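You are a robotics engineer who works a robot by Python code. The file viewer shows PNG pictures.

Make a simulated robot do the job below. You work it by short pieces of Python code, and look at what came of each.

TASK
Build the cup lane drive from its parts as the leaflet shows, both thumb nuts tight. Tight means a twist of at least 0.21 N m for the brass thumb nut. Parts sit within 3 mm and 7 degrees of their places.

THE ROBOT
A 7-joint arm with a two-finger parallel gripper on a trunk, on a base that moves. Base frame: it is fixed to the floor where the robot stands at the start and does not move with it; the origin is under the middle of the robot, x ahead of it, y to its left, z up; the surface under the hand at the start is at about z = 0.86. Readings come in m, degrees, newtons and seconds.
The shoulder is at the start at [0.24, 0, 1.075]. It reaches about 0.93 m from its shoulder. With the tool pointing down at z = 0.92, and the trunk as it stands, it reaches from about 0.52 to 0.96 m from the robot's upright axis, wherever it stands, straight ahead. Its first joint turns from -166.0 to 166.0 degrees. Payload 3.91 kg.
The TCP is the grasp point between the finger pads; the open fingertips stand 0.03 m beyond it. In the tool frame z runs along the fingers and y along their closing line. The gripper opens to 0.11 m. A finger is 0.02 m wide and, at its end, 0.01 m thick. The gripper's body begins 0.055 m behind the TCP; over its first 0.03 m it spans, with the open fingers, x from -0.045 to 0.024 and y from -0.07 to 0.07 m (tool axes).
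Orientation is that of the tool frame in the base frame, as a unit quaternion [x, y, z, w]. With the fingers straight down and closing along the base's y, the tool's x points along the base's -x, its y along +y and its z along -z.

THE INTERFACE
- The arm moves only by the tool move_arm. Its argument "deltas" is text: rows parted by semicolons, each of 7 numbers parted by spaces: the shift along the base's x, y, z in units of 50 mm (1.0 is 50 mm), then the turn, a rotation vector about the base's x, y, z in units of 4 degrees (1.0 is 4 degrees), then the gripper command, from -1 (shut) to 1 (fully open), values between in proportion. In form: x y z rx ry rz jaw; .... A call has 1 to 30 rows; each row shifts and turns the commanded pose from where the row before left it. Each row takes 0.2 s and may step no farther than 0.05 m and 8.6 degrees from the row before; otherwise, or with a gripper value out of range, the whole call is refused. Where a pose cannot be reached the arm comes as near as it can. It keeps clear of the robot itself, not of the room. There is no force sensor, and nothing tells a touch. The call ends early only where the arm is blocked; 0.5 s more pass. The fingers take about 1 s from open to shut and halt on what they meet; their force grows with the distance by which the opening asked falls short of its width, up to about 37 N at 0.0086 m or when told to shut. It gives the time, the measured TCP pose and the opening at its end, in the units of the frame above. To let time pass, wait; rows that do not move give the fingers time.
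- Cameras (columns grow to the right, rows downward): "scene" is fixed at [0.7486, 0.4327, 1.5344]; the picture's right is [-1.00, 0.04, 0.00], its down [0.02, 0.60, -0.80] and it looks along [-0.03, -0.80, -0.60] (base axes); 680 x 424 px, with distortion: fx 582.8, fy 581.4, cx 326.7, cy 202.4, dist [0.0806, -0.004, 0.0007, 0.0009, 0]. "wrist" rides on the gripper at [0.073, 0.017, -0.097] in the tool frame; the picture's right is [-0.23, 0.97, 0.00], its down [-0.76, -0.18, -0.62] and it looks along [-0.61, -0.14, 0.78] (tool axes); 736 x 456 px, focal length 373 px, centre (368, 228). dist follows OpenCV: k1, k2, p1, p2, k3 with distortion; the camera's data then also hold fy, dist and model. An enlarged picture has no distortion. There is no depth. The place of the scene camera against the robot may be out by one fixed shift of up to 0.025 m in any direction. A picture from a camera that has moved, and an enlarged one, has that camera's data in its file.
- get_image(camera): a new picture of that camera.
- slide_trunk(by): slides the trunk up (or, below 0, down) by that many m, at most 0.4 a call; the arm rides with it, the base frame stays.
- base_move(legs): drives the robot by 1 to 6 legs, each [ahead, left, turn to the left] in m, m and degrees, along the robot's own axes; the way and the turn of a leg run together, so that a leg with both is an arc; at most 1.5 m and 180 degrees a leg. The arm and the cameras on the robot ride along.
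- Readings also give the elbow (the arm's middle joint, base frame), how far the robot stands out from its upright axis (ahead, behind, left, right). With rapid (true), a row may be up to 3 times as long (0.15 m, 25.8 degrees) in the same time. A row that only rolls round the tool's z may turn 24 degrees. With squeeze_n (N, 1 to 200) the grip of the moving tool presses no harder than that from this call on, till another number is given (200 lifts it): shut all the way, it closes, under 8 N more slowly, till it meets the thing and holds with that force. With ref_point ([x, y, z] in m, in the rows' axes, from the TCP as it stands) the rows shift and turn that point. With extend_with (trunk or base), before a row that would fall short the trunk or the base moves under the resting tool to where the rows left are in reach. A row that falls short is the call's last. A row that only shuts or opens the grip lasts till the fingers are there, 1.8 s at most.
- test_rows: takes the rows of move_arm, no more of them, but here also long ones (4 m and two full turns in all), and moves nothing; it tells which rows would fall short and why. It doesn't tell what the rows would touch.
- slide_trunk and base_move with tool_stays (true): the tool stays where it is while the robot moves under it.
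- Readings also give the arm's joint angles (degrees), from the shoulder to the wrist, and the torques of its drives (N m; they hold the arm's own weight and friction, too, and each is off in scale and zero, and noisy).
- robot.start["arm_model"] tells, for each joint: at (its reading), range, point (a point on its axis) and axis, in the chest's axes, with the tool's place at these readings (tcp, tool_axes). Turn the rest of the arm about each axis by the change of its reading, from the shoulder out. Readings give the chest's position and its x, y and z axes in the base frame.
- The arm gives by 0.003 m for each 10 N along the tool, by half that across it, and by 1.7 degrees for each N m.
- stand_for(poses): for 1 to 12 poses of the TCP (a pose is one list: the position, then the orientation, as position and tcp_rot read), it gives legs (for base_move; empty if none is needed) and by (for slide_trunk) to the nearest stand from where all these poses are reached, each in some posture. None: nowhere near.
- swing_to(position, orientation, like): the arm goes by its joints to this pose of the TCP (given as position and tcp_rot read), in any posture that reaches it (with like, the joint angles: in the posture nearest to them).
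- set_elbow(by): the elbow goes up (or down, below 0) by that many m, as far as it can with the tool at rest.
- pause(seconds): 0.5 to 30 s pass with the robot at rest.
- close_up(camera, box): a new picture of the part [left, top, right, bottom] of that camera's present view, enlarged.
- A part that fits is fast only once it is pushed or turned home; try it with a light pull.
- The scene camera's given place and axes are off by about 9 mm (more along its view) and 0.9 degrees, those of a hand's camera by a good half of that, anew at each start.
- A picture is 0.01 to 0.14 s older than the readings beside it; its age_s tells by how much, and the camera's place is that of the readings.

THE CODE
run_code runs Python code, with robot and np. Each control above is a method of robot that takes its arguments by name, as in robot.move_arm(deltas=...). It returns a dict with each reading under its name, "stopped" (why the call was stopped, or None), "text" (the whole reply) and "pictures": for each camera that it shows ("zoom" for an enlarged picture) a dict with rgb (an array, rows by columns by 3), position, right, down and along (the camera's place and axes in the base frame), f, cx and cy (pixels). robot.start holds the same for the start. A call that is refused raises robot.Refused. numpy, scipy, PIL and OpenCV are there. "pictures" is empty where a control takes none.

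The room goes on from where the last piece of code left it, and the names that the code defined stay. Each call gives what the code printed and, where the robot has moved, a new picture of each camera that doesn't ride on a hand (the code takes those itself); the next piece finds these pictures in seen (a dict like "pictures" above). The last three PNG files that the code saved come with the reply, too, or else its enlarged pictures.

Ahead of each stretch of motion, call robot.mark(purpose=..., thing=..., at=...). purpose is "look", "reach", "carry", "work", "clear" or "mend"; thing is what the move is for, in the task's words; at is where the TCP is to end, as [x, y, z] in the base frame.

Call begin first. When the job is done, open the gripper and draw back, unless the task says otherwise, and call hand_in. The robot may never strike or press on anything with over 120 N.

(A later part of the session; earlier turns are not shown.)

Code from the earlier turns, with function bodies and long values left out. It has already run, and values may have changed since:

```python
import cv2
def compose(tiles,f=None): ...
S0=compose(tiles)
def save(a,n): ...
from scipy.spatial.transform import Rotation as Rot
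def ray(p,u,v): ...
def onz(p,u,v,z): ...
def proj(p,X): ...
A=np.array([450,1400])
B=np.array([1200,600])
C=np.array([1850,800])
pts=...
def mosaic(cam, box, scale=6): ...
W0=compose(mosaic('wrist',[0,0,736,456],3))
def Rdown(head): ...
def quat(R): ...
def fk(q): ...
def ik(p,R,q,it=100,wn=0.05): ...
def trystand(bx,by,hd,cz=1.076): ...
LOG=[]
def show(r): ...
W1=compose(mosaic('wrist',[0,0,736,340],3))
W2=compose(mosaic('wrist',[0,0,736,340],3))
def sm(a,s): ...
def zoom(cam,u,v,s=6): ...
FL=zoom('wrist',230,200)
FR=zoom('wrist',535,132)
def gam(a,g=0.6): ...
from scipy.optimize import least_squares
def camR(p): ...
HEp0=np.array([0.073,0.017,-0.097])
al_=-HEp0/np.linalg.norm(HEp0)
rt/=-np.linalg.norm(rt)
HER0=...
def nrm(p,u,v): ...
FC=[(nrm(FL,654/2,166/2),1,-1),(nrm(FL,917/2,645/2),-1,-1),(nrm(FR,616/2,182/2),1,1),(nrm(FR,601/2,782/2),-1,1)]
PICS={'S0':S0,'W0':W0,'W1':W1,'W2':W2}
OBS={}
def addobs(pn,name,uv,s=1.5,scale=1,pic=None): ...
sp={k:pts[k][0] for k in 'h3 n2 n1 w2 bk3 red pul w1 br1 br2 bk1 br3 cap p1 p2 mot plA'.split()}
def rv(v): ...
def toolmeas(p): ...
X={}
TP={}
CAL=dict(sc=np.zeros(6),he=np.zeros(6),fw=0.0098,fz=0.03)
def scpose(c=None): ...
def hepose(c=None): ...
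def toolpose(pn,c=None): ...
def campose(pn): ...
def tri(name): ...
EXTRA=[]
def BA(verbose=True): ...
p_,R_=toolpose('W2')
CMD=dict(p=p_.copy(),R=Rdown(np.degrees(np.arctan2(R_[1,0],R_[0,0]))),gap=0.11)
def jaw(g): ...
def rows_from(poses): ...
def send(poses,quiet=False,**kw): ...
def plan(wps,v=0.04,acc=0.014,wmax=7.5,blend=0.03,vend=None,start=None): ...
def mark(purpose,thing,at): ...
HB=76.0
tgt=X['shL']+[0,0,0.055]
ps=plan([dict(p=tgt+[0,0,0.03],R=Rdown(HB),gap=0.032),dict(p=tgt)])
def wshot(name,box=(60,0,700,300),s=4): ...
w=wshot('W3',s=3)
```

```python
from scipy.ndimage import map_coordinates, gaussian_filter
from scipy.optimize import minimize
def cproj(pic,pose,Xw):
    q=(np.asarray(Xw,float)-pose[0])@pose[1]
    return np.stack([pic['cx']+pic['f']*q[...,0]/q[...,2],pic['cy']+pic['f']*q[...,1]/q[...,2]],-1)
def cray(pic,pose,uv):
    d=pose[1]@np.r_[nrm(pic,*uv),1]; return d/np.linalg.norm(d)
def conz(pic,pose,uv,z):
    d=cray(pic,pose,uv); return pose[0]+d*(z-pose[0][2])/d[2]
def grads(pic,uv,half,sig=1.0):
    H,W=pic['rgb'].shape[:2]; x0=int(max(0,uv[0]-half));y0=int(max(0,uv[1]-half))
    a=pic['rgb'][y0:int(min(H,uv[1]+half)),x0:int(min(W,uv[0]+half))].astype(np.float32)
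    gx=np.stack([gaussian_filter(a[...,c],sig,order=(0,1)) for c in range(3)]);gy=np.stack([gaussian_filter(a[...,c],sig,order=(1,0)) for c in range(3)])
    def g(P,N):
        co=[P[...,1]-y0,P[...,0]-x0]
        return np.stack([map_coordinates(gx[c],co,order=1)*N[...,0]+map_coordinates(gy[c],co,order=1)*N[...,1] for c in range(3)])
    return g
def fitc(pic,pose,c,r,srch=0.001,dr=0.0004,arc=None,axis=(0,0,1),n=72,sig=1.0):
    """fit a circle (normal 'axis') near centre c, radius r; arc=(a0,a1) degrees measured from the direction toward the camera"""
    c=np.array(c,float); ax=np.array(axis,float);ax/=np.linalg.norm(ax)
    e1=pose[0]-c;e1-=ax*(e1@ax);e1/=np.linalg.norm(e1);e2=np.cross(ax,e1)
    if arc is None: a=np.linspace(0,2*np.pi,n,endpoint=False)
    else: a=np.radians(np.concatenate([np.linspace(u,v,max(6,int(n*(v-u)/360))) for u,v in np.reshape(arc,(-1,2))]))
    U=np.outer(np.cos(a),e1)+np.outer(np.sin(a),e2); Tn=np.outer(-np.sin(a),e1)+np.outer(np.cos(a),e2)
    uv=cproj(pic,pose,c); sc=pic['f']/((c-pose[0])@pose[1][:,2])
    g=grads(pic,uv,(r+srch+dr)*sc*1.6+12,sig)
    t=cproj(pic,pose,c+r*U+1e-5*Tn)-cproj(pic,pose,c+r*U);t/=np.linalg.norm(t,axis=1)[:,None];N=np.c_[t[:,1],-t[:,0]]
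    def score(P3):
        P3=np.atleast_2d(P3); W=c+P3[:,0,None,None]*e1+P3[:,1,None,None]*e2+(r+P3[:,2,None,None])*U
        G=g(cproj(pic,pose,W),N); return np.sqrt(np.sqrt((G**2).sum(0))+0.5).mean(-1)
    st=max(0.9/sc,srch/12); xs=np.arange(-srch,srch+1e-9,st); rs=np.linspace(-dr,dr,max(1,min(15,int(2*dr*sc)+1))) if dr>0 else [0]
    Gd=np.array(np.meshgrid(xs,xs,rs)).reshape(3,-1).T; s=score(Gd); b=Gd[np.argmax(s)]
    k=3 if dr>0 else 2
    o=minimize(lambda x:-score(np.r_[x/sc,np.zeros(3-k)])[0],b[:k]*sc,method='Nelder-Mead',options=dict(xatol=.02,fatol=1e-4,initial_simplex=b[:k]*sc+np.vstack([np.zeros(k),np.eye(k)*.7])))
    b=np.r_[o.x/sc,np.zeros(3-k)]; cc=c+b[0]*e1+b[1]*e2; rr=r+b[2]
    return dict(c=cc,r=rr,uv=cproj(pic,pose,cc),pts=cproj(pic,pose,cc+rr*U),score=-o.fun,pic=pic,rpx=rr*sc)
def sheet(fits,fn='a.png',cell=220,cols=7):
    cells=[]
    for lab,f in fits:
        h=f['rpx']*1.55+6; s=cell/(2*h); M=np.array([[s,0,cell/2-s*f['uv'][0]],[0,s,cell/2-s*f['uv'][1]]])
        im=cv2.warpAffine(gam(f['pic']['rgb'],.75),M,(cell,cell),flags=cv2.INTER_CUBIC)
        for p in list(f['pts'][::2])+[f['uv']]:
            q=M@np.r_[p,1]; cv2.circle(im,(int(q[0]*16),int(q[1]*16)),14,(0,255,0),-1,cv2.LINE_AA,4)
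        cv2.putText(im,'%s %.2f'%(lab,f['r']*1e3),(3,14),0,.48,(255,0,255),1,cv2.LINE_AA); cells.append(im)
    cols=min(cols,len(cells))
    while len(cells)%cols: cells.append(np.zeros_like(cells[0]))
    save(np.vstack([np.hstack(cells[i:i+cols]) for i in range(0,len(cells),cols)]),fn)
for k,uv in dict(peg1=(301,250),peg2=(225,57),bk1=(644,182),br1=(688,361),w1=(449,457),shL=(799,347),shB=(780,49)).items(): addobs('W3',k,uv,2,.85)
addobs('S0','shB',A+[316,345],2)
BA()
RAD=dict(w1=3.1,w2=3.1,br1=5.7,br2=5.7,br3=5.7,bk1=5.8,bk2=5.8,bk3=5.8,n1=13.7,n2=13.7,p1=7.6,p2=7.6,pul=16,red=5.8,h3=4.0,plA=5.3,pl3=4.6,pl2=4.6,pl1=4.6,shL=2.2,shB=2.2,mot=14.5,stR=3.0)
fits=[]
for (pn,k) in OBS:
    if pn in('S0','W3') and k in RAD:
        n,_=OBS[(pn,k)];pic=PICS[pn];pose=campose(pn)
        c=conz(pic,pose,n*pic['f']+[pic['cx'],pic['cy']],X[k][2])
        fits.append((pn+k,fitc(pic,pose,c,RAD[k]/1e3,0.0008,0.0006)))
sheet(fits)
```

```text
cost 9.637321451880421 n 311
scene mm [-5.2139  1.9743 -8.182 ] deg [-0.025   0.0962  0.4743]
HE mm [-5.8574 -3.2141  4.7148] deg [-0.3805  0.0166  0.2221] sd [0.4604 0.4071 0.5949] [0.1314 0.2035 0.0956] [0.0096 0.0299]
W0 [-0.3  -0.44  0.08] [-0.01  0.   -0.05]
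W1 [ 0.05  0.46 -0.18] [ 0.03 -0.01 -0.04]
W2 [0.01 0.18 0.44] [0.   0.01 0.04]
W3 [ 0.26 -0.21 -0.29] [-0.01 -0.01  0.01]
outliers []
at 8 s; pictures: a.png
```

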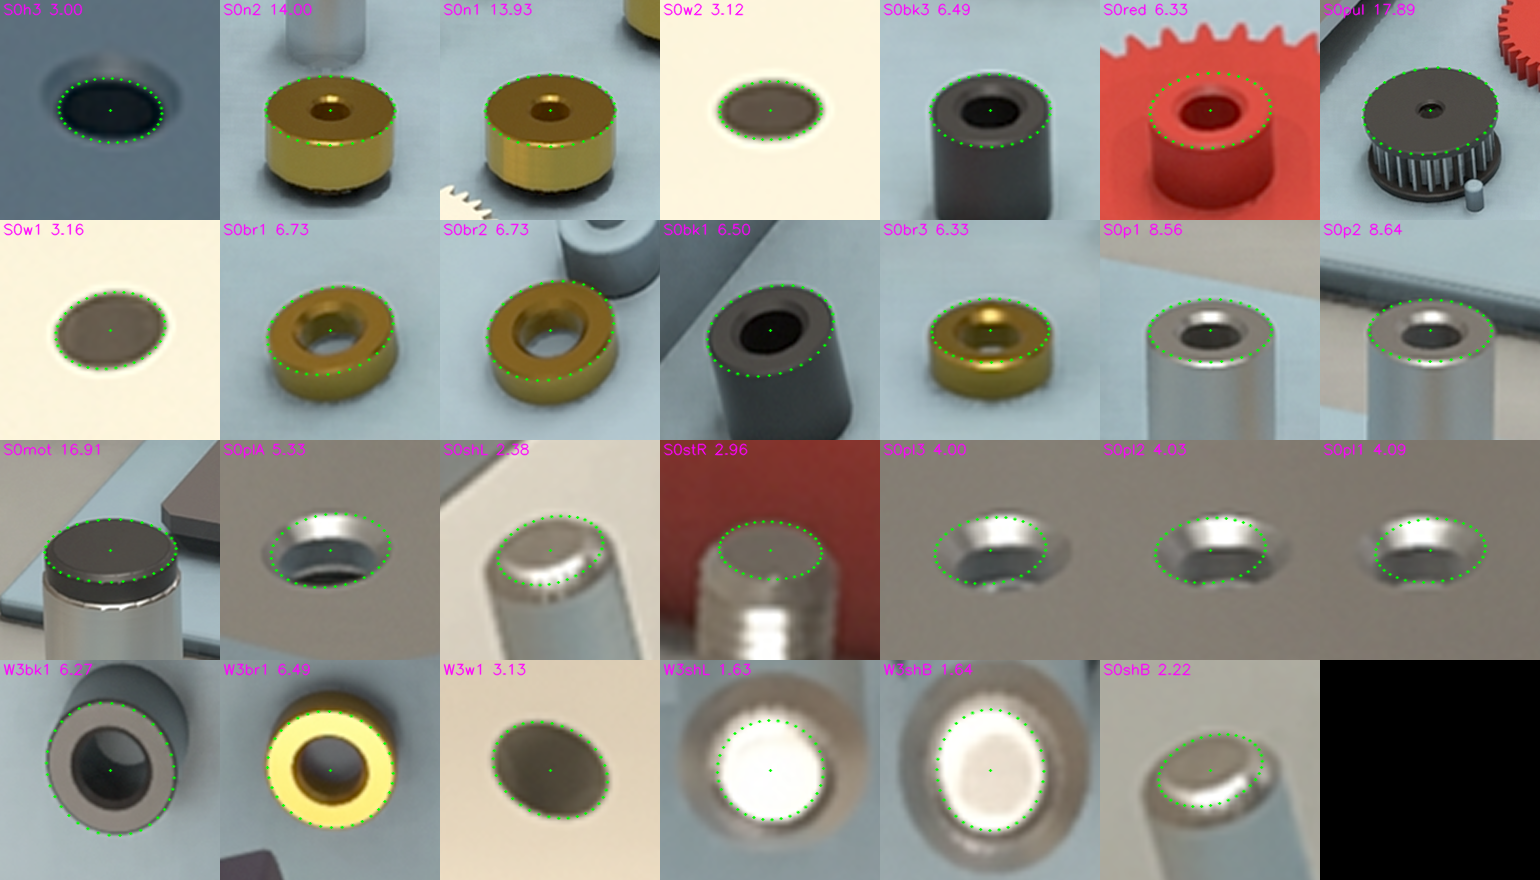

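```python
RAD=dict(w1=3.13,w2=3.13,br1=6.5,br2=6.5,br3=6.5,bk1=6.4,bk2=6.4,bk3=6.4,n1=13.95,n2=13.95,p1=8.5,p2=8.5,pul=17.9,red=6.35,mot=16.9,stR=3.0)
fits=[]
for (pn,k) in list(OBS):
    if k in RAD and pn!='W0':
        n,_=OBS[(pn,k)];pic=PICS[pn];pose=campose(pn)
        c=conz(pic,pose,n*pic['f']+[pic['cx'],pic['cy']],X[k][2])
        f=fitc(pic,pose,c,RAD[k]/1e3,0.0008,0.0001)
        addobs(pn,k,f['uv'],0.7)
        if pn in('W1','W2'): fits.append((pn+k,f))
sheet(fits)
FC=[a[:3] for a in FC[:4]]
FC=FC+[(nrm(PICS['W3'],665/.85,394/.85),1,-0.016/0.055),(nrm(PICS['W3'],896/.85,341/.85),1,0.016/0.055)]
BA()
hp,hR=hepose()
for n,sx,sy in FC:
    d=hR@np.r_[n,1]; print(hp+d*(CAL['fz']-hp[2])/d[2])
p,R=toolpose('W3'); print('tool',p,'cmd',CMD['p'],R[:,2])
for k in ['shL','shB','br1','bk1','w1']: print(k,X[k],R.T@(X[k]-p))
```

```text
cost 58.767820908577704 n 315
scene mm [ 0.0062 -0.4652 -8.0085] deg [0.0288 0.4331 0.3751]
HE mm [-5.913  -3.0675  4.8505] deg [-0.3304  0.0076  0.2469] sd [0.4327 0.3768 0.5866] [0.1238 0.1908 0.0926] [0.0096 0.0299]
W0 [-0.22 -0.51  0.02] [ 0.01 -0.   -0.06]
W1 [-0.14  0.41 -0.32] [ 0.01 -0.02 -0.02]
W2 [-0.12  0.37  0.4 ] [-0.    0.03  0.  ]
W3 [ 0.49 -0.27 -0.06] [-0.   -0.01  0.05]
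outliers [('W1', 'p1', array([10. ,  3.3]))]
[ 0.0096 -0.0549  0.0299]
[-0.0096 -0.055   0.0299]
[0.0095 0.055  0.0299]
[-0.0096  0.055   0.0299]
[ 0.0095 -0.0166  0.0299]
[0.0098 0.0166 0.0299]
tool [ 0.9859 -0.2021  1.0055] cmd [ 0.9865 -0.2026  1.0037] [-0.0032  0.0019 -1.    ]
shL [ 0.9867 -0.2024  0.9487] [-0.0001  0.0011  0.0568]
shB [ 1.0022 -0.1654  0.923 ] [0.0394 0.0074 0.0825]
br1 [ 0.9448 -0.2247  0.8722] [-0.0319 -0.0341  0.1334]
bk1 [ 0.9606 -0.1809  0.8814] [ 0.0144 -0.0292  0.1243]
w1 [ 0.8799 -0.2149  0.8846] [-0.0378 -0.0995  0.1212]
at 8 s; pictures: a.png
```

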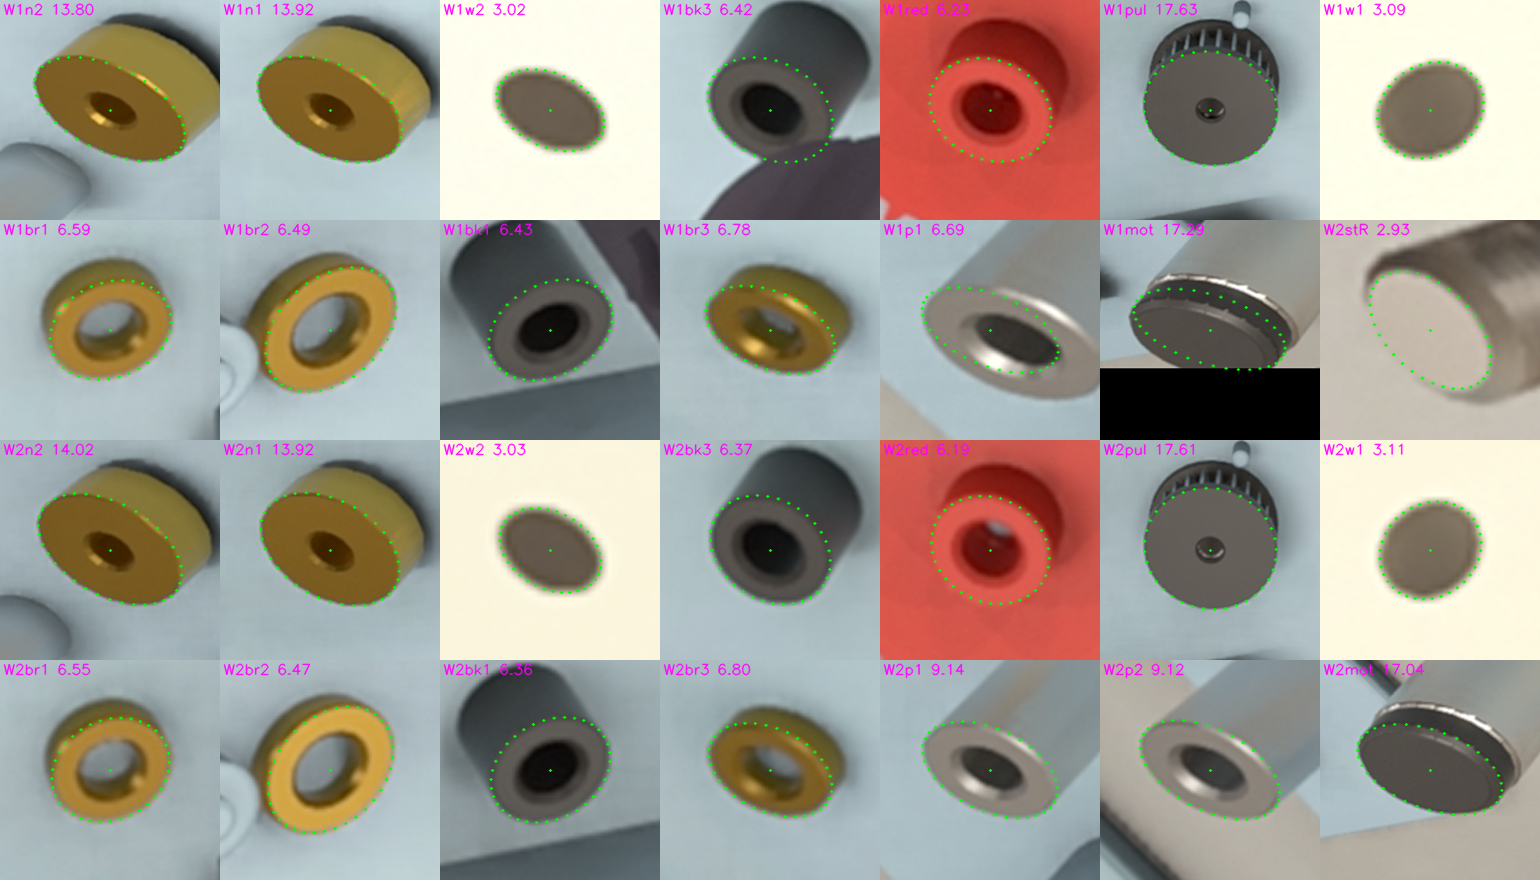

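```python
del OBS[('W1','p1')],OBS[('W1','mot')]
BA(False)
import inspect
def fitc(pic,pose,c,r,srch=0.001,dr=0.0002,arc=None,axis=(0,0,1),n=72,sig=1.0):
    c=np.array(c,float); ax=np.array(axis,float);ax/=np.linalg.norm(ax)
    e1=pose[0]-c;e1-=ax*(e1@ax);e1/=np.linalg.norm(e1);e2=np.cross(ax,e1)
    if arc is None: a=np.linspace(0,2*np.pi,n,endpoint=False)
    else: a=np.radians(np.concatenate([np.linspace(u,v,max(6,int(n*(v-u)/360))) for u,v in np.reshape(arc,(-1,2))]))
    U=np.outer(np.cos(a),e1)+np.outer(np.sin(a),e2); Tn=np.outer(-np.sin(a),e1)+np.outer(np.cos(a),e2)
    uv=cproj(pic,pose,c); sc=pic['f']/((c-pose[0])@pose[1][:,2])
    g=grads(pic,uv,(r+srch+dr)*sc*1.8+12,sig)
    t=cproj(pic,pose,c+r*U+1e-5*Tn)-cproj(pic,pose,c+r*U);t/=np.linalg.norm(t,axis=1)[:,None];N=np.c_[t[:,1],-t[:,0]]
    def score(P3):
        P3=np.atleast_2d(P3); W=c+P3[:,0,None,None]*e1+P3[:,1,None,None]*e2+(r+P3[:,2,None,None])*U
        G=g(cproj(pic,pose,W),N); return np.sqrt(np.sqrt((G**2).sum(0))+0.5).mean(-1)
    st=max(0.9/sc,srch/16); xs=np.arange(-srch,srch+1e-9,st); rs=np.linspace(-dr,dr,max(3,min(15,int(2*dr*sc)+1))) if dr>0 else [0]
    Gd=np.array(np.meshgrid(xs,xs,rs)).reshape(3,-1).T; s=score(Gd); b=Gd[np.argmax(s)]
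    k=3 if dr>0 else 2
    def cost(x):
        y=np.r_[x/sc,np.zeros(3-k)]; return -score(y)[0]+max(0,abs(y[2])-dr)*sc*2
    o=minimize(cost,b[:k]*sc,method='Nelder-Mead',options=dict(xatol=.02,fatol=1e-4,initial_simplex=b[:k]*sc+np.vstack([np.zeros(k),np.eye(k)*.7])))
    b=np.r_[o.x/sc,np.zeros(3-k)]; cc=c+b[0]*e1+b[1]*e2; rr=r+b[2]
    return dict(c=cc,r=rr,uv=cproj(pic,pose,cc),pts=cproj(pic,pose,cc+rr*U),score=-o.fun,pic=pic,rpx=rr*sc)
p,R=toolpose('W3'); OFF=p-CMD['p']; print('OFF',OFF,X['shL'])
tgt=X['shL']+[0,0,0.03-0.018]-OFF
mark('reach','long shaft',tgt)
ps=plan([dict(p=tgt,gap=0.022)],v=0.02,acc=0.01)
send(ps)
r=send([(CMD['p'],CMD['R'],0.0)],squeeze_n=20)
w=wshot('W4',box=(100,0,620,260),s=4); save(sm(w['rgb'],.8),'a.png')
def sshot(name,c,half=(55,34)):
    uv=cproj(S0,scpose(),c); u=(uv[0]-S0['cx'])/S0['f'];v=(uv[1]-S0['cy'])/S0['f']; k=1+0.0806*(u*u+v*v)
    u=326.7+582.8*u*k;v=202.4+581.4*v*k
    PICS[name]=compose(mosaic('scene',[u-half[0],v-half[1],u+half[0],v+half[1]],6)); return PICS[name]
s=sshot('S4',X['shL']-[0,0,0.02],(55,60)); save(s['rgb'],'b.png')
```

```text
OFF [-0.0006  0.0007  0.0017] [ 0.9867 -0.2022  0.9485]
t 9.4 pos [0.986, -0.2039, 0.9575] rot [0.787, 0.617, -0.001, -0.001] gap 0.0229 stopped None 
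 q [-60.8, 89.4, 87.9, 69.4, -88.7, -91.9, 72.6] tau [0.9, 22.6, -9.0, 0.04, 0.04, 0.24, 0.1] elbow [0.6595, -0.0469, 1.1547] chest [0.2629, -0.2024, 1.1558]
 cmd [ 0.9873 -0.2029  0.9588] meas-cmd mm [-1.3 -1.  -1.3] rot deg [0.02 0.16 0.19] rows 5
t 10.5 pos [0.986, -0.2039, 0.9575] rot [0.787, 0.617, -0.001, -0.001] gap 0.0045 stopped None 
 q [-60.8, 89.3, 87.9, 69.4, -88.7, -91.9, 72.6] tau [0.65, 21.94, -8.84, -0.46, 0.14, 0.25, 0.15] elbow [0.6595, -0.0469, 1.1547] chest [0.2627, -0.2024, 1.1558]
 cmd [ 0.9873 -0.2029  0.9588] meas-cmd mm [-1.3 -1.  -1.3] rot deg [0.02 0.16 0.19] rows 1
at 11 s; pictures: scene, a.png, b.png
```

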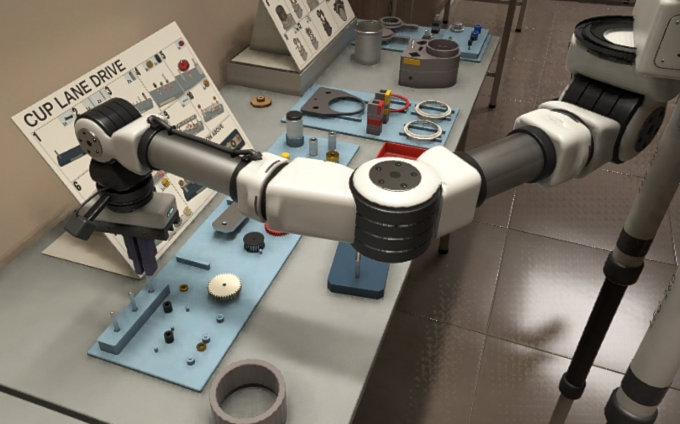

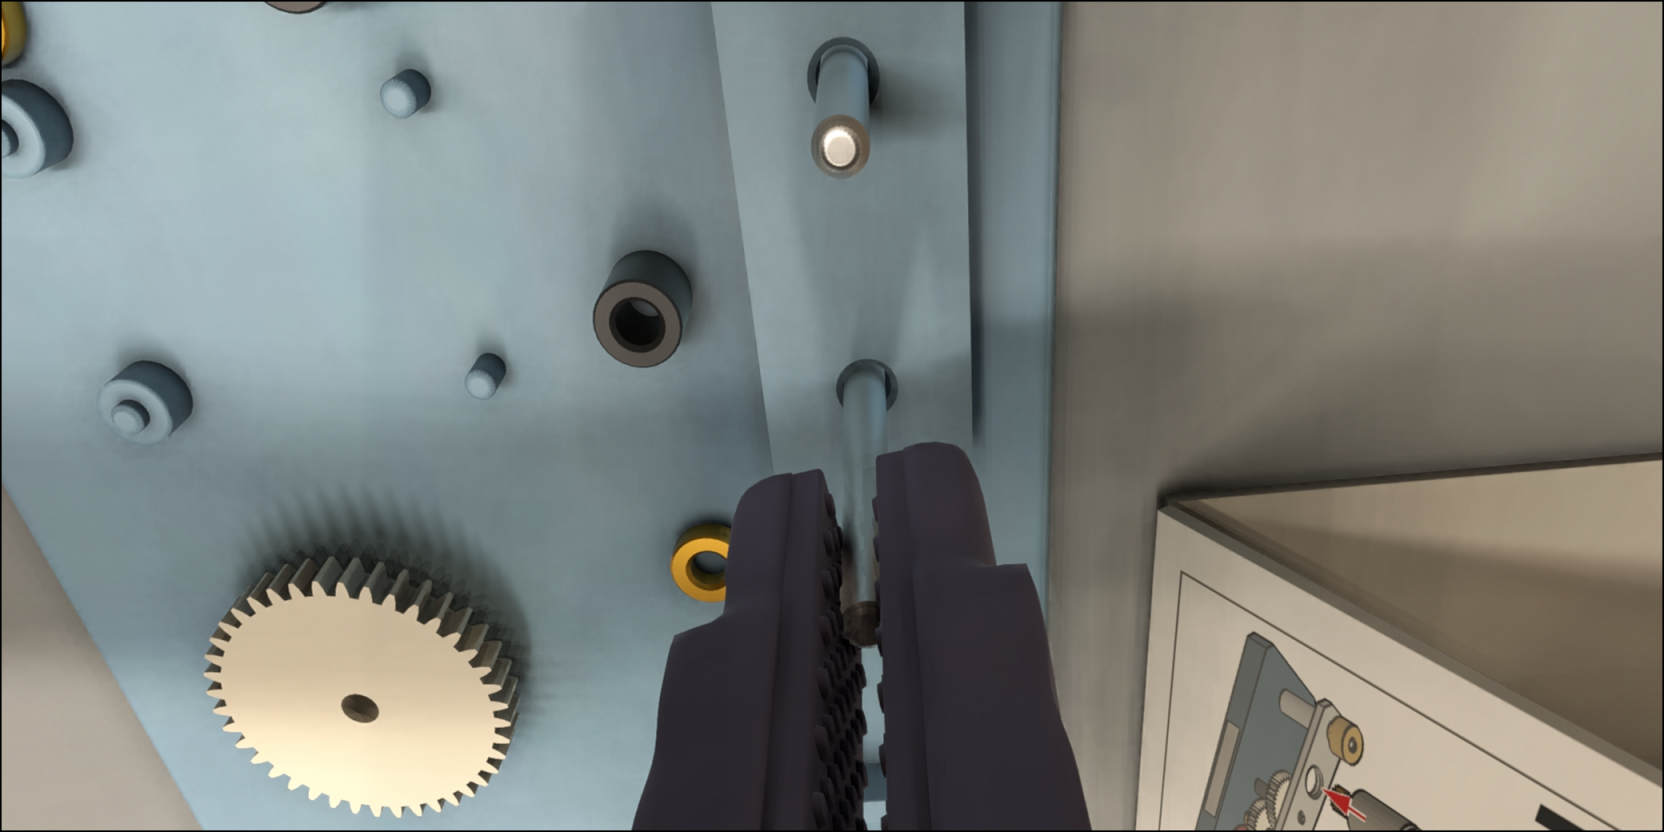

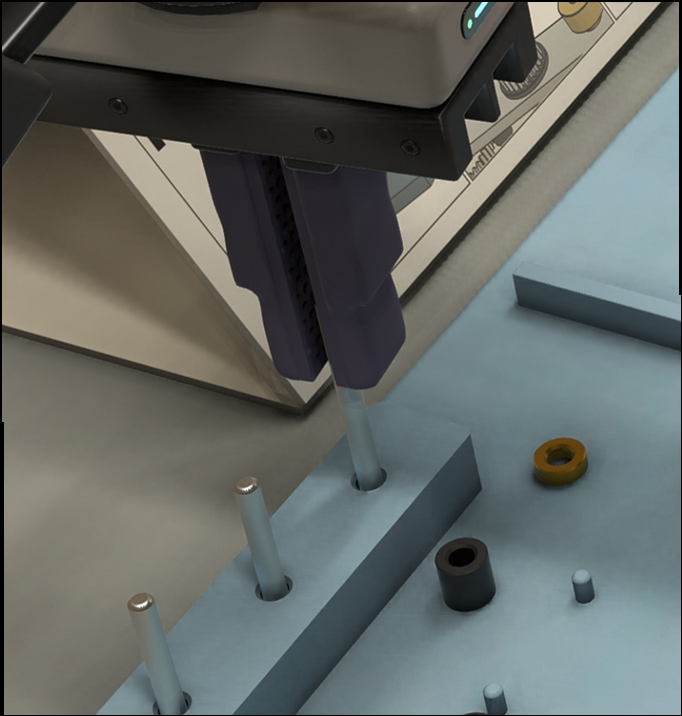

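```python
for k,uv in dict(peg1=(127,417),bk1=(638,324),w1=(360,708),shB=(839,147),leaf=(1182,571),sp1=(483,383),sp2=(401,99),rkL=(867,388),rkB=(843,76)).items(): addobs('W4',k,uv,2,.8)
for k,uv in dict(sp1=(538,227),sp2=(492,31),rkL=(796,225),leaf=(1009,364)).items(): addobs('W3',k,uv,2,.85)
for k,uv in dict(sp1=(652,438),sp2=(563,552),rkL=(437,338),rkB=(343,449),rkA=(241,565),shA=(210,462),bk2=(541,594)).items(): addobs('S0',k,A+uv,2)
fits=[]
for k in ['w1','bk1']:
    pic=PICS['W4'];pose=campose('W4');f=fitc(pic,pose,conz(pic,pose,OBS[('W4',k)][0]*pic['f']+[pic['cx'],pic['cy']],X[k][2]),RAD[k]/1e3,0.0005);addobs('W4',k,f['uv'],.7)
BA()
p,R=toolpose('W4'); print('tool',p,'act-cmd',(p-CMD['p'])*1e3,R[:,2]); print({k:X[k] for k in ['rkL','rkB','shL','shB','h3','stR']})
print(R.T@(X['rkL']-p),R.T@(X['shL']-p))
for k,uv in dict(h1=(314,666),h2=(332,592),h3=(350,521),sL=(268,857),sR=(376,414)).items(): print(k,conz(S0,scpose(),C+uv,X['cFRl'][2]))
h3=conz(S0,scpose(),C+[350,519],X['cFRl'][2])
tgt=h3+[0,0,0.03+0.064+0.022]
up=CMD['p']+[0,0,0.095]
ps=plan([dict(p=CMD['p']+[0,0,0.028],v=0.02,b=0),dict(p=up,b=0.06),dict(p=tgt+[0,0,0.05],b=0.045),dict(p=tgt)])
print(len(ps),np.array([a[0] for a in ps]))
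mark('carry','long shaft',tgt)
r=send(ps)
w=wshot('W5',box=(60,0,660,300),s=4); save(sm(w['rgb'],.7),'a.png')
s=sshot('S5',h3+[0,0.01,0.02],(55,60)); save(s['rgb'],'b.png')
```

```text
cost 23.28874036281466 n 363
scene mm [ -2.6614   2.8318 -13.3827] deg [-0.3029  0.1099  0.3257]
HE mm [-5.8832 -3.2132  4.8388] deg [-0.3773 -0.0024  0.2215] sd [0.3833 0.3396 0.574 ] [0.1123 0.1643 0.0868] [0.0096 0.0299]
W0 [-0.22 -0.49  0.11] [ 0.   -0.01 -0.06]
W1 [-0.02  0.49 -0.16] [ 0.01 -0.01 -0.03]
W2 [-0.14  0.34  0.42] [0.01 0.01 0.01]
W3 [ 0.4  -0.11 -0.28] [-0.01 -0.02  0.02]
W4 [-0.   -0.24 -0.04] [0.01 0.01 0.03]
outliers []
tool [ 0.9866 -0.2021  0.9598] act-cmd [-0.7328  0.7456  1.0631] [-0.0029 -0.0012 -1.    ]
{'rkL': array([ 0.9871, -0.2017,  0.8885]), 'rkB': array([ 1.0023, -0.1651,  0.8878]), 'shL': array([ 0.9867, -0.2021,  0.9489]), 'shB': array([ 1.0021, -0.1652,  0.9232]), 'h3': array([ 0.639 , -0.3721,  0.8787]), 'stR': array([ 0.6261, -0.4248,  0.9372])}
[0.0007 0.0006 0.0714] [0.0001 0.0002 0.0109]
h1 [ 0.6553 -0.3074  0.8785]
h2 [ 0.6473 -0.3397  0.8785]
h3 [ 0.639  -0.3724  0.8785]
sL [ 0.674  -0.2313  0.8785]
sR [ 0.626  -0.4249  0.8785]
17 [[ 0.9873 -0.2029  0.9655]
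 [ 0.9873 -0.2029  0.9835]
 [ 0.9873 -0.2029  1.0076]
 [ 0.9836 -0.2047  1.0396]
 [ 0.9613 -0.2156  1.0529]
 [ 0.9265 -0.2326  1.0522]
 [ 0.8917 -0.2497  1.0512]
 [ 0.8568 -0.2667  1.0503]
 [ 0.8219 -0.2838  1.0494]
 [ 0.7871 -0.3008  1.0484]
 [ 0.7522 -0.3179  1.0475]
 [ 0.7173 -0.335   1.0466]
 [ 0.6825 -0.352   1.0456]
 [ 0.6538 -0.366   1.0379]
 [ 0.6413 -0.3722  1.0185]
 [ 0.639  -0.3733  1.0011]
 [ 0.6389 -0.3733  0.9945]]
t 14.3 pos [0.6362, -0.3741, 0.9944] rot [0.787, 0.617, -0.001, -0.001] gap 0.0045 stopped None 
 q [-67.7, 95.2, 82.4, 139.5, -99.4, -91.0, 9.0] tau [1.12, 12.42, -7.28, -1.39, 0.15, 0.28, 0.13] elbow [0.6355, -0.0081, 1.1907] chest [0.2633, -0.2036, 1.1514]
 cmd [ 0.6389 -0.3733  0.9945] meas-cmd mm [-2.7 -0.8 -0.1] rot deg [0.02 0.16 0.19] rows 17
at 14 s; pictures: scene, a.png, b.png
```

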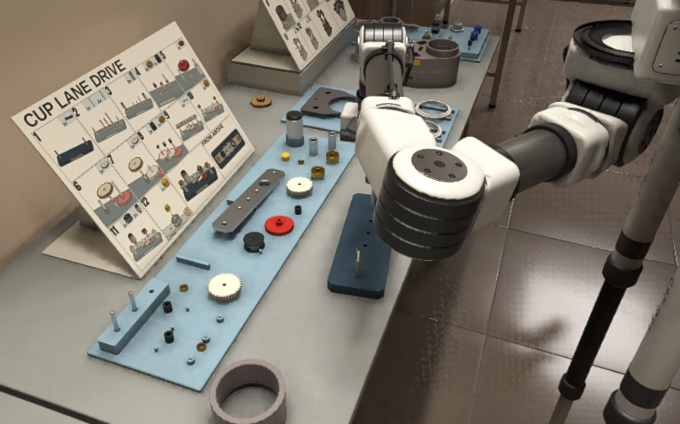

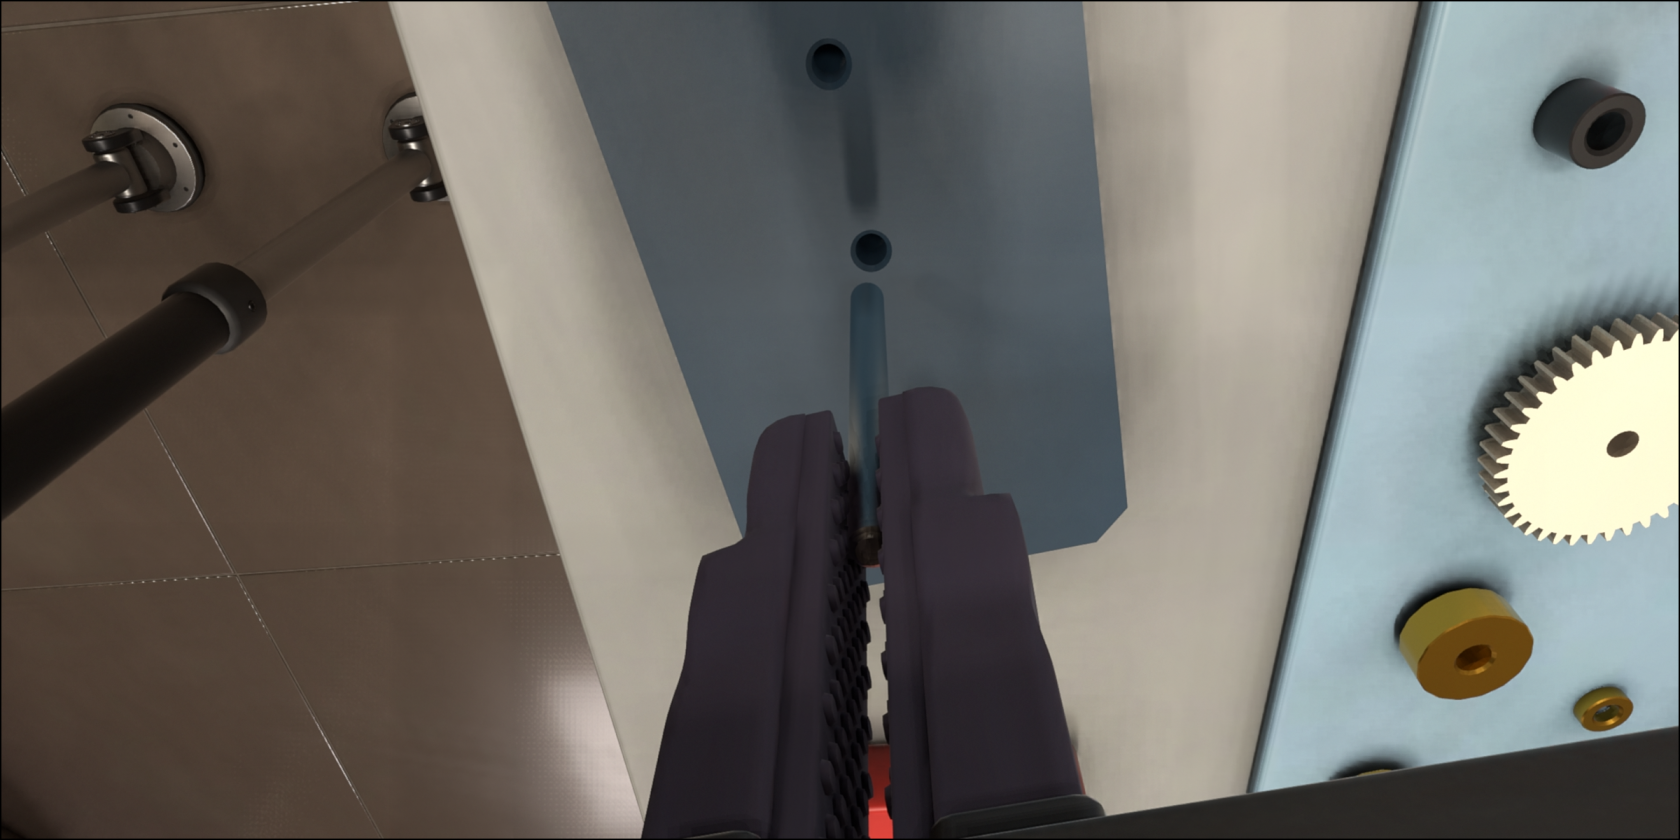

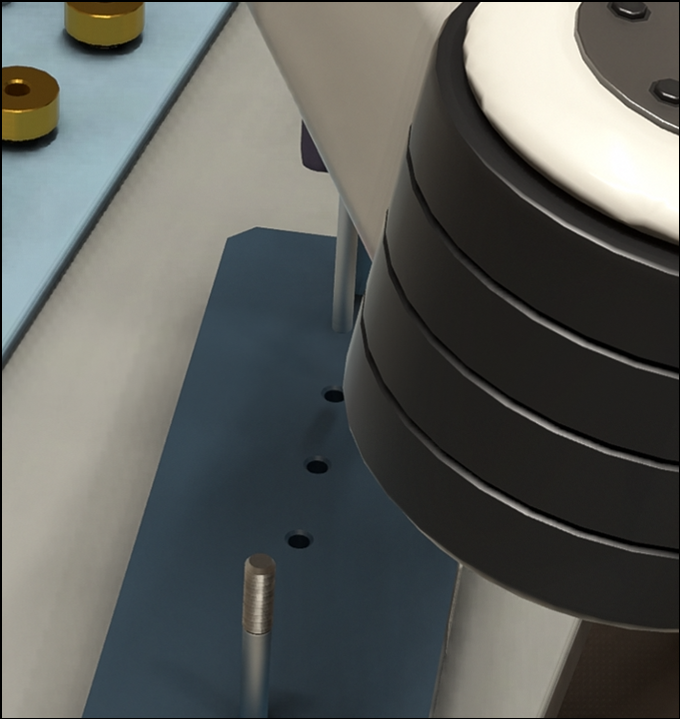

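```python
for k,uv in dict(h3=(870,250),h2=(828,64),cFRl=(1127,507),cFRe=(1097,542),bk3=(1607,130),w2=(1622,444),n1=(1474,657),br3=(1606,714)).items(): addobs('W5',k,uv,2,.7)
for k,uv in dict(h1=(314,666),h2=(332,592),h3=(350,520)).items(): addobs('S0',k,C+uv,2)
RAD.update(h1=4.1,h2=4.1,h3=4.1)
BA(False)
fits=[]
def refit(pn,k,srch=0.0005,s=0.7,z=None,dr=0.0002,**kw):
    pic=PICS[pn];pose=campose(pn)
    f=fitc(pic,pose,conz(pic,pose,OBS[(pn,k)][0]*pic['f']+[pic['cx'],pic['cy']],X[k][2] if z is None else z),RAD[k]/1e3,srch,dr,**kw);addobs(pn,k,f['uv'],s);fits.append((pn+k,f));return f
for k in ['h3','h2','bk3','w2','n1','br3']: refit('W5',k,s=1)
for k in ['h1','h2','h3']: refit('S0',k,0.0003,z=0.8785)
refit('W1','h3',0.0004)
sheet(fits,cols=5)
BA()
for k in ['h2','h3','cFRl','cFRe','stR']: print(k,X[k])
Z=zoom('wrist',371,115); save(sm(gam(Z['rgb']),2),'b.png')
```

```text
cost 29.056327195598985 n 390
scene mm [ -1.5717   4.5522 -10.6888] deg [-0.2467  0.2898  0.2985]
HE mm [-6.2395 -3.0308  4.621 ] deg [-0.3174  0.1744  0.2478] sd [0.3062 0.26   0.5591] [0.0795 0.1259 0.0814] [0.0096 0.0299]
W0 [-0.31 -0.34 -0.  ] [ 0.01  0.   -0.06]
W1 [-0.7   0.26  0.3 ] [ 0.01  0.01 -0.06]
W2 [-0.55  0.16  1.14] [-0.01  0.02 -0.01]
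W3 [ 0.34 -0.42 -0.32] [-0.03 -0.01  0.03]
W4 [-0.04 -0.41 -0.21] [0.   0.02 0.04]
W5 [ 1.75  0.78 -0.72] [ 0.01 -0.02  0.04]
outliers []
h2 [ 0.6456 -0.3403  0.8787]
h3 [ 0.6375 -0.373   0.8788]
cFRl [ 0.6638 -0.4531  0.8781]
cFRe [ 0.6543 -0.4592  0.8779]
stR [ 0.6244 -0.4258  0.9372]
at 14 s; pictures: a.png, b.png
```

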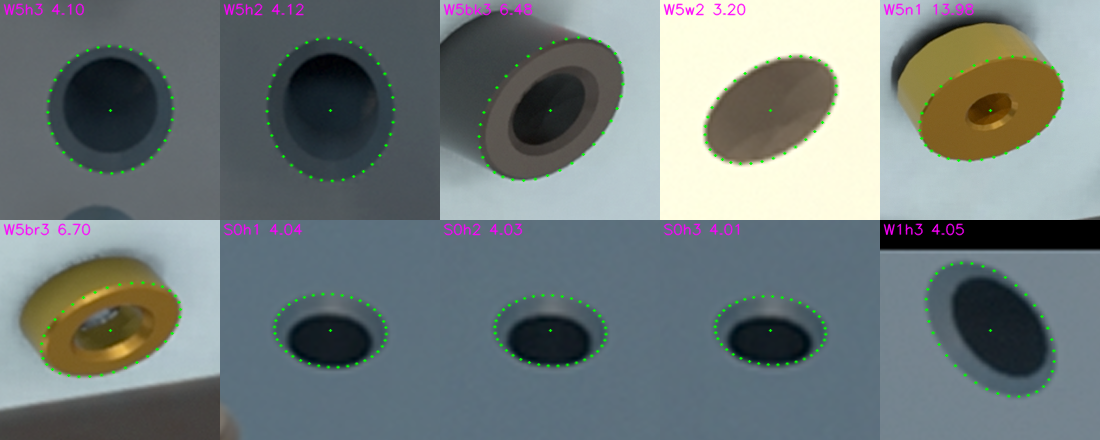

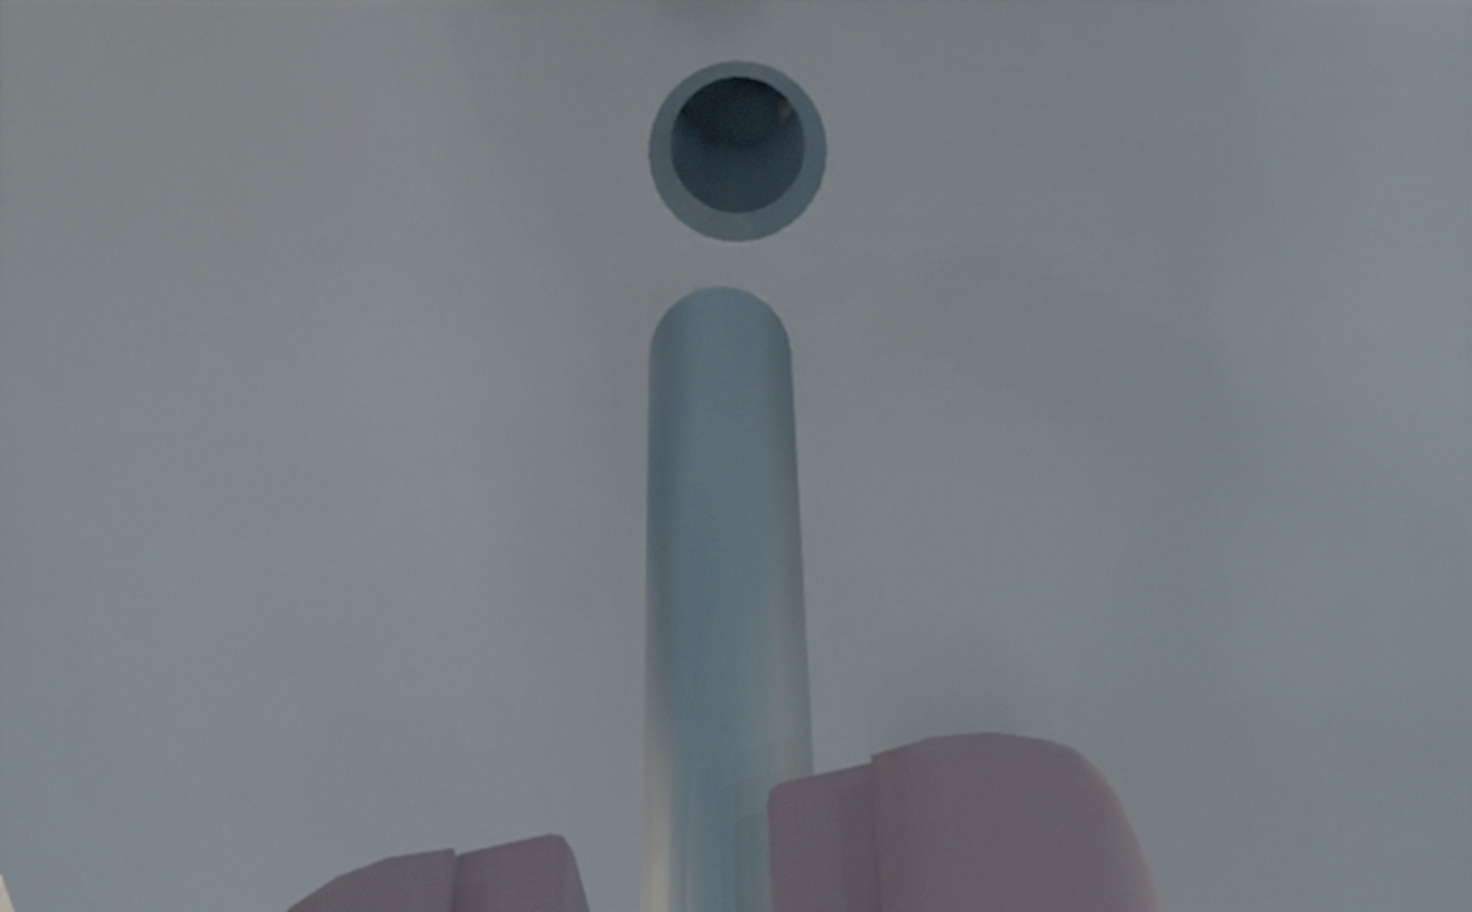

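```python
def tri2(rays):
    Am=np.zeros((3,3));bm=np.zeros(3)
    for c,d in rays: Pm=np.eye(3)-np.outer(d,d);Am+=Pm;bm+=Pm@c
    x=np.linalg.solve(Am,bm); return x,[round(1e3*np.linalg.norm(np.cross(x-c,d)),2) for c,d in rays]
pose=campose('W5');p,R=toolpose('W5')
fw=fitc(Z,pose,conz(Z,pose,(360,178),0.904),0.003,0.0005,0.0001,arc=(-95,95))
s=PICS['S5']; fs=fitc(s,scpose(),conz(s,scpose(),(342,326),0.904),0.003,0.0006,0.0,arc=(-90,90))
fh=fitc(Z,pose,X['h3'],0.0041,0.0005)
sheet([('w',fw),('s',fs),('h',fh)],cell=400)
E,e=tri2([(pose[0],cray(Z,pose,fw['uv'])),(scpose()[0],cray(s,scpose(),fs['uv']))]);print(E,e,'tool',R.T@(E-p),'hole-end',X['h3']-E,fh['c'])
print('act-cmd',p-CMD['p'],'tool z',R[:,2])
for zz in [0.089,0.09,0.091,0.092]:
    hp,hR=hepose(); d=hR@np.r_[nrm(Z,*fw['uv']),1]; print(hp+d*(zz-hp[2])/d[2])
```

```text
[ 0.6362 -0.373   0.9031] [np.float64(0.19), np.float64(0.19)] tool [-0.0003 -0.0004  0.0926] hole-end [ 0.0013  0.0001 -0.0244] [ 0.6375 -0.373   0.8788]
act-cmd [-0.0019  0.0004  0.0013] tool z [-0.0038  0.0001 -1.    ]
[0.0011 0.0001 0.089 ]
[ 0.0007 -0.      0.09  ]
[ 0.0004 -0.0001  0.091 ]
[-0.     -0.0002  0.092 ]
at 14 s; pictures: a.png
```

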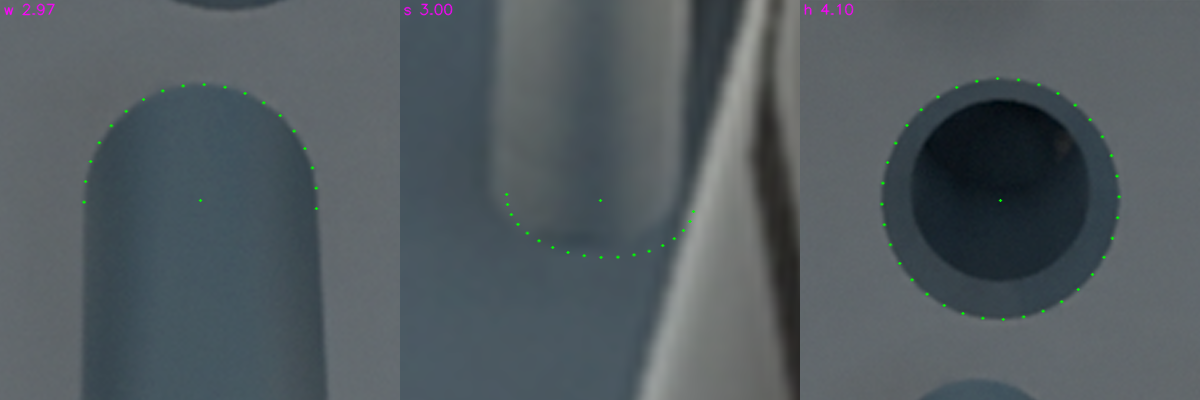

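```python
RC=rv([0,-0.0032,0])
def Rd(h): return RC@Rdown(h)
def actual(pn):
    """returns offset of the true tool pose from the commanded one"""
    p,R=toolpose(pn); c=PICS[pn]['cmd']; return p-c['p'], c['R'].T@R
def cmd_for(pn,pt_tool,target,Rc):
    dp,dR=actual(pn); return np.array(target)-(Rc@dR)@np.array(pt_tool)-dp
Et=np.array([0.0002,-0.0001,0.0915])
tgt=cmd_for('W5',Et,X['h3']+[0,0,0.004],Rd(HB)); print(tgt-CMD['p'])
mark('carry','long shaft',tgt-[0,0,0.014])
r=send(plan([dict(p=tgt,R=Rd(HB))],v=0.012,acc=0.008))
def pnp(pn,obs,prior=(0.001,0.0015),c0=None):
    """obs: list of (Xw, normalized uv, sigma)"""
    p0,R0_=toolmeas(PICS[pn]);hp,hR=hepose()
    Xs=np.array([o[0] for o in obs]);nn=np.array([o[1] for o in obs]);ss=np.array([o[2] for o in obs])
    def res(d):
        R=rv(d[3:])@R0_;q=(Xs-(p0+d[:3]+R@hp))@(R@hR)
        return np.r_[d[:3]/prior[0],d[3:]/prior[1],((q[:,:2]/q[:,2:]-nn)/ss[:,None]).ravel()]
    s=least_squares(res,np.zeros(6),loss='soft_l1',f_scale=2,x_scale=0.001); TP[pn]=s.x
    return s.fun[6:].reshape(-1,2),np.sqrt(np.diag(np.linalg.inv(s.jac.T@s.jac)))
w=wshot('W6',box=(100,0,736,300),s=4); save(sm(w['rgb'],.65),'a.png')
Z=zoom('wrist',371,115); save(sm(gam(Z['rgb']),1.5),'b.png')
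```

```text
[ 0.0006 -0.0003 -0.0214]
t 15.3 pos [0.6365, -0.3747, 0.9739] rot [0.787, 0.617, 0.002, 0.002] gap 0.0045 stopped None 
 q [-67.7, 93.8, 85.9, 140.1, -95.3, -89.8, 8.6] tau [0.99, 12.5, -7.69, -1.29, 0.14, 0.19, 0.23] elbow [0.6331, -0.0111, 1.1758] chest [0.2633, -0.2036, 1.1514]
 cmd [ 0.6395 -0.3736  0.973 ] meas-cmd mm [-3.  -1.1  0.9] rot deg [-0.04 -0.14  0.19] rows 4
at 15 s; pictures: scene, a.png, b.png
```

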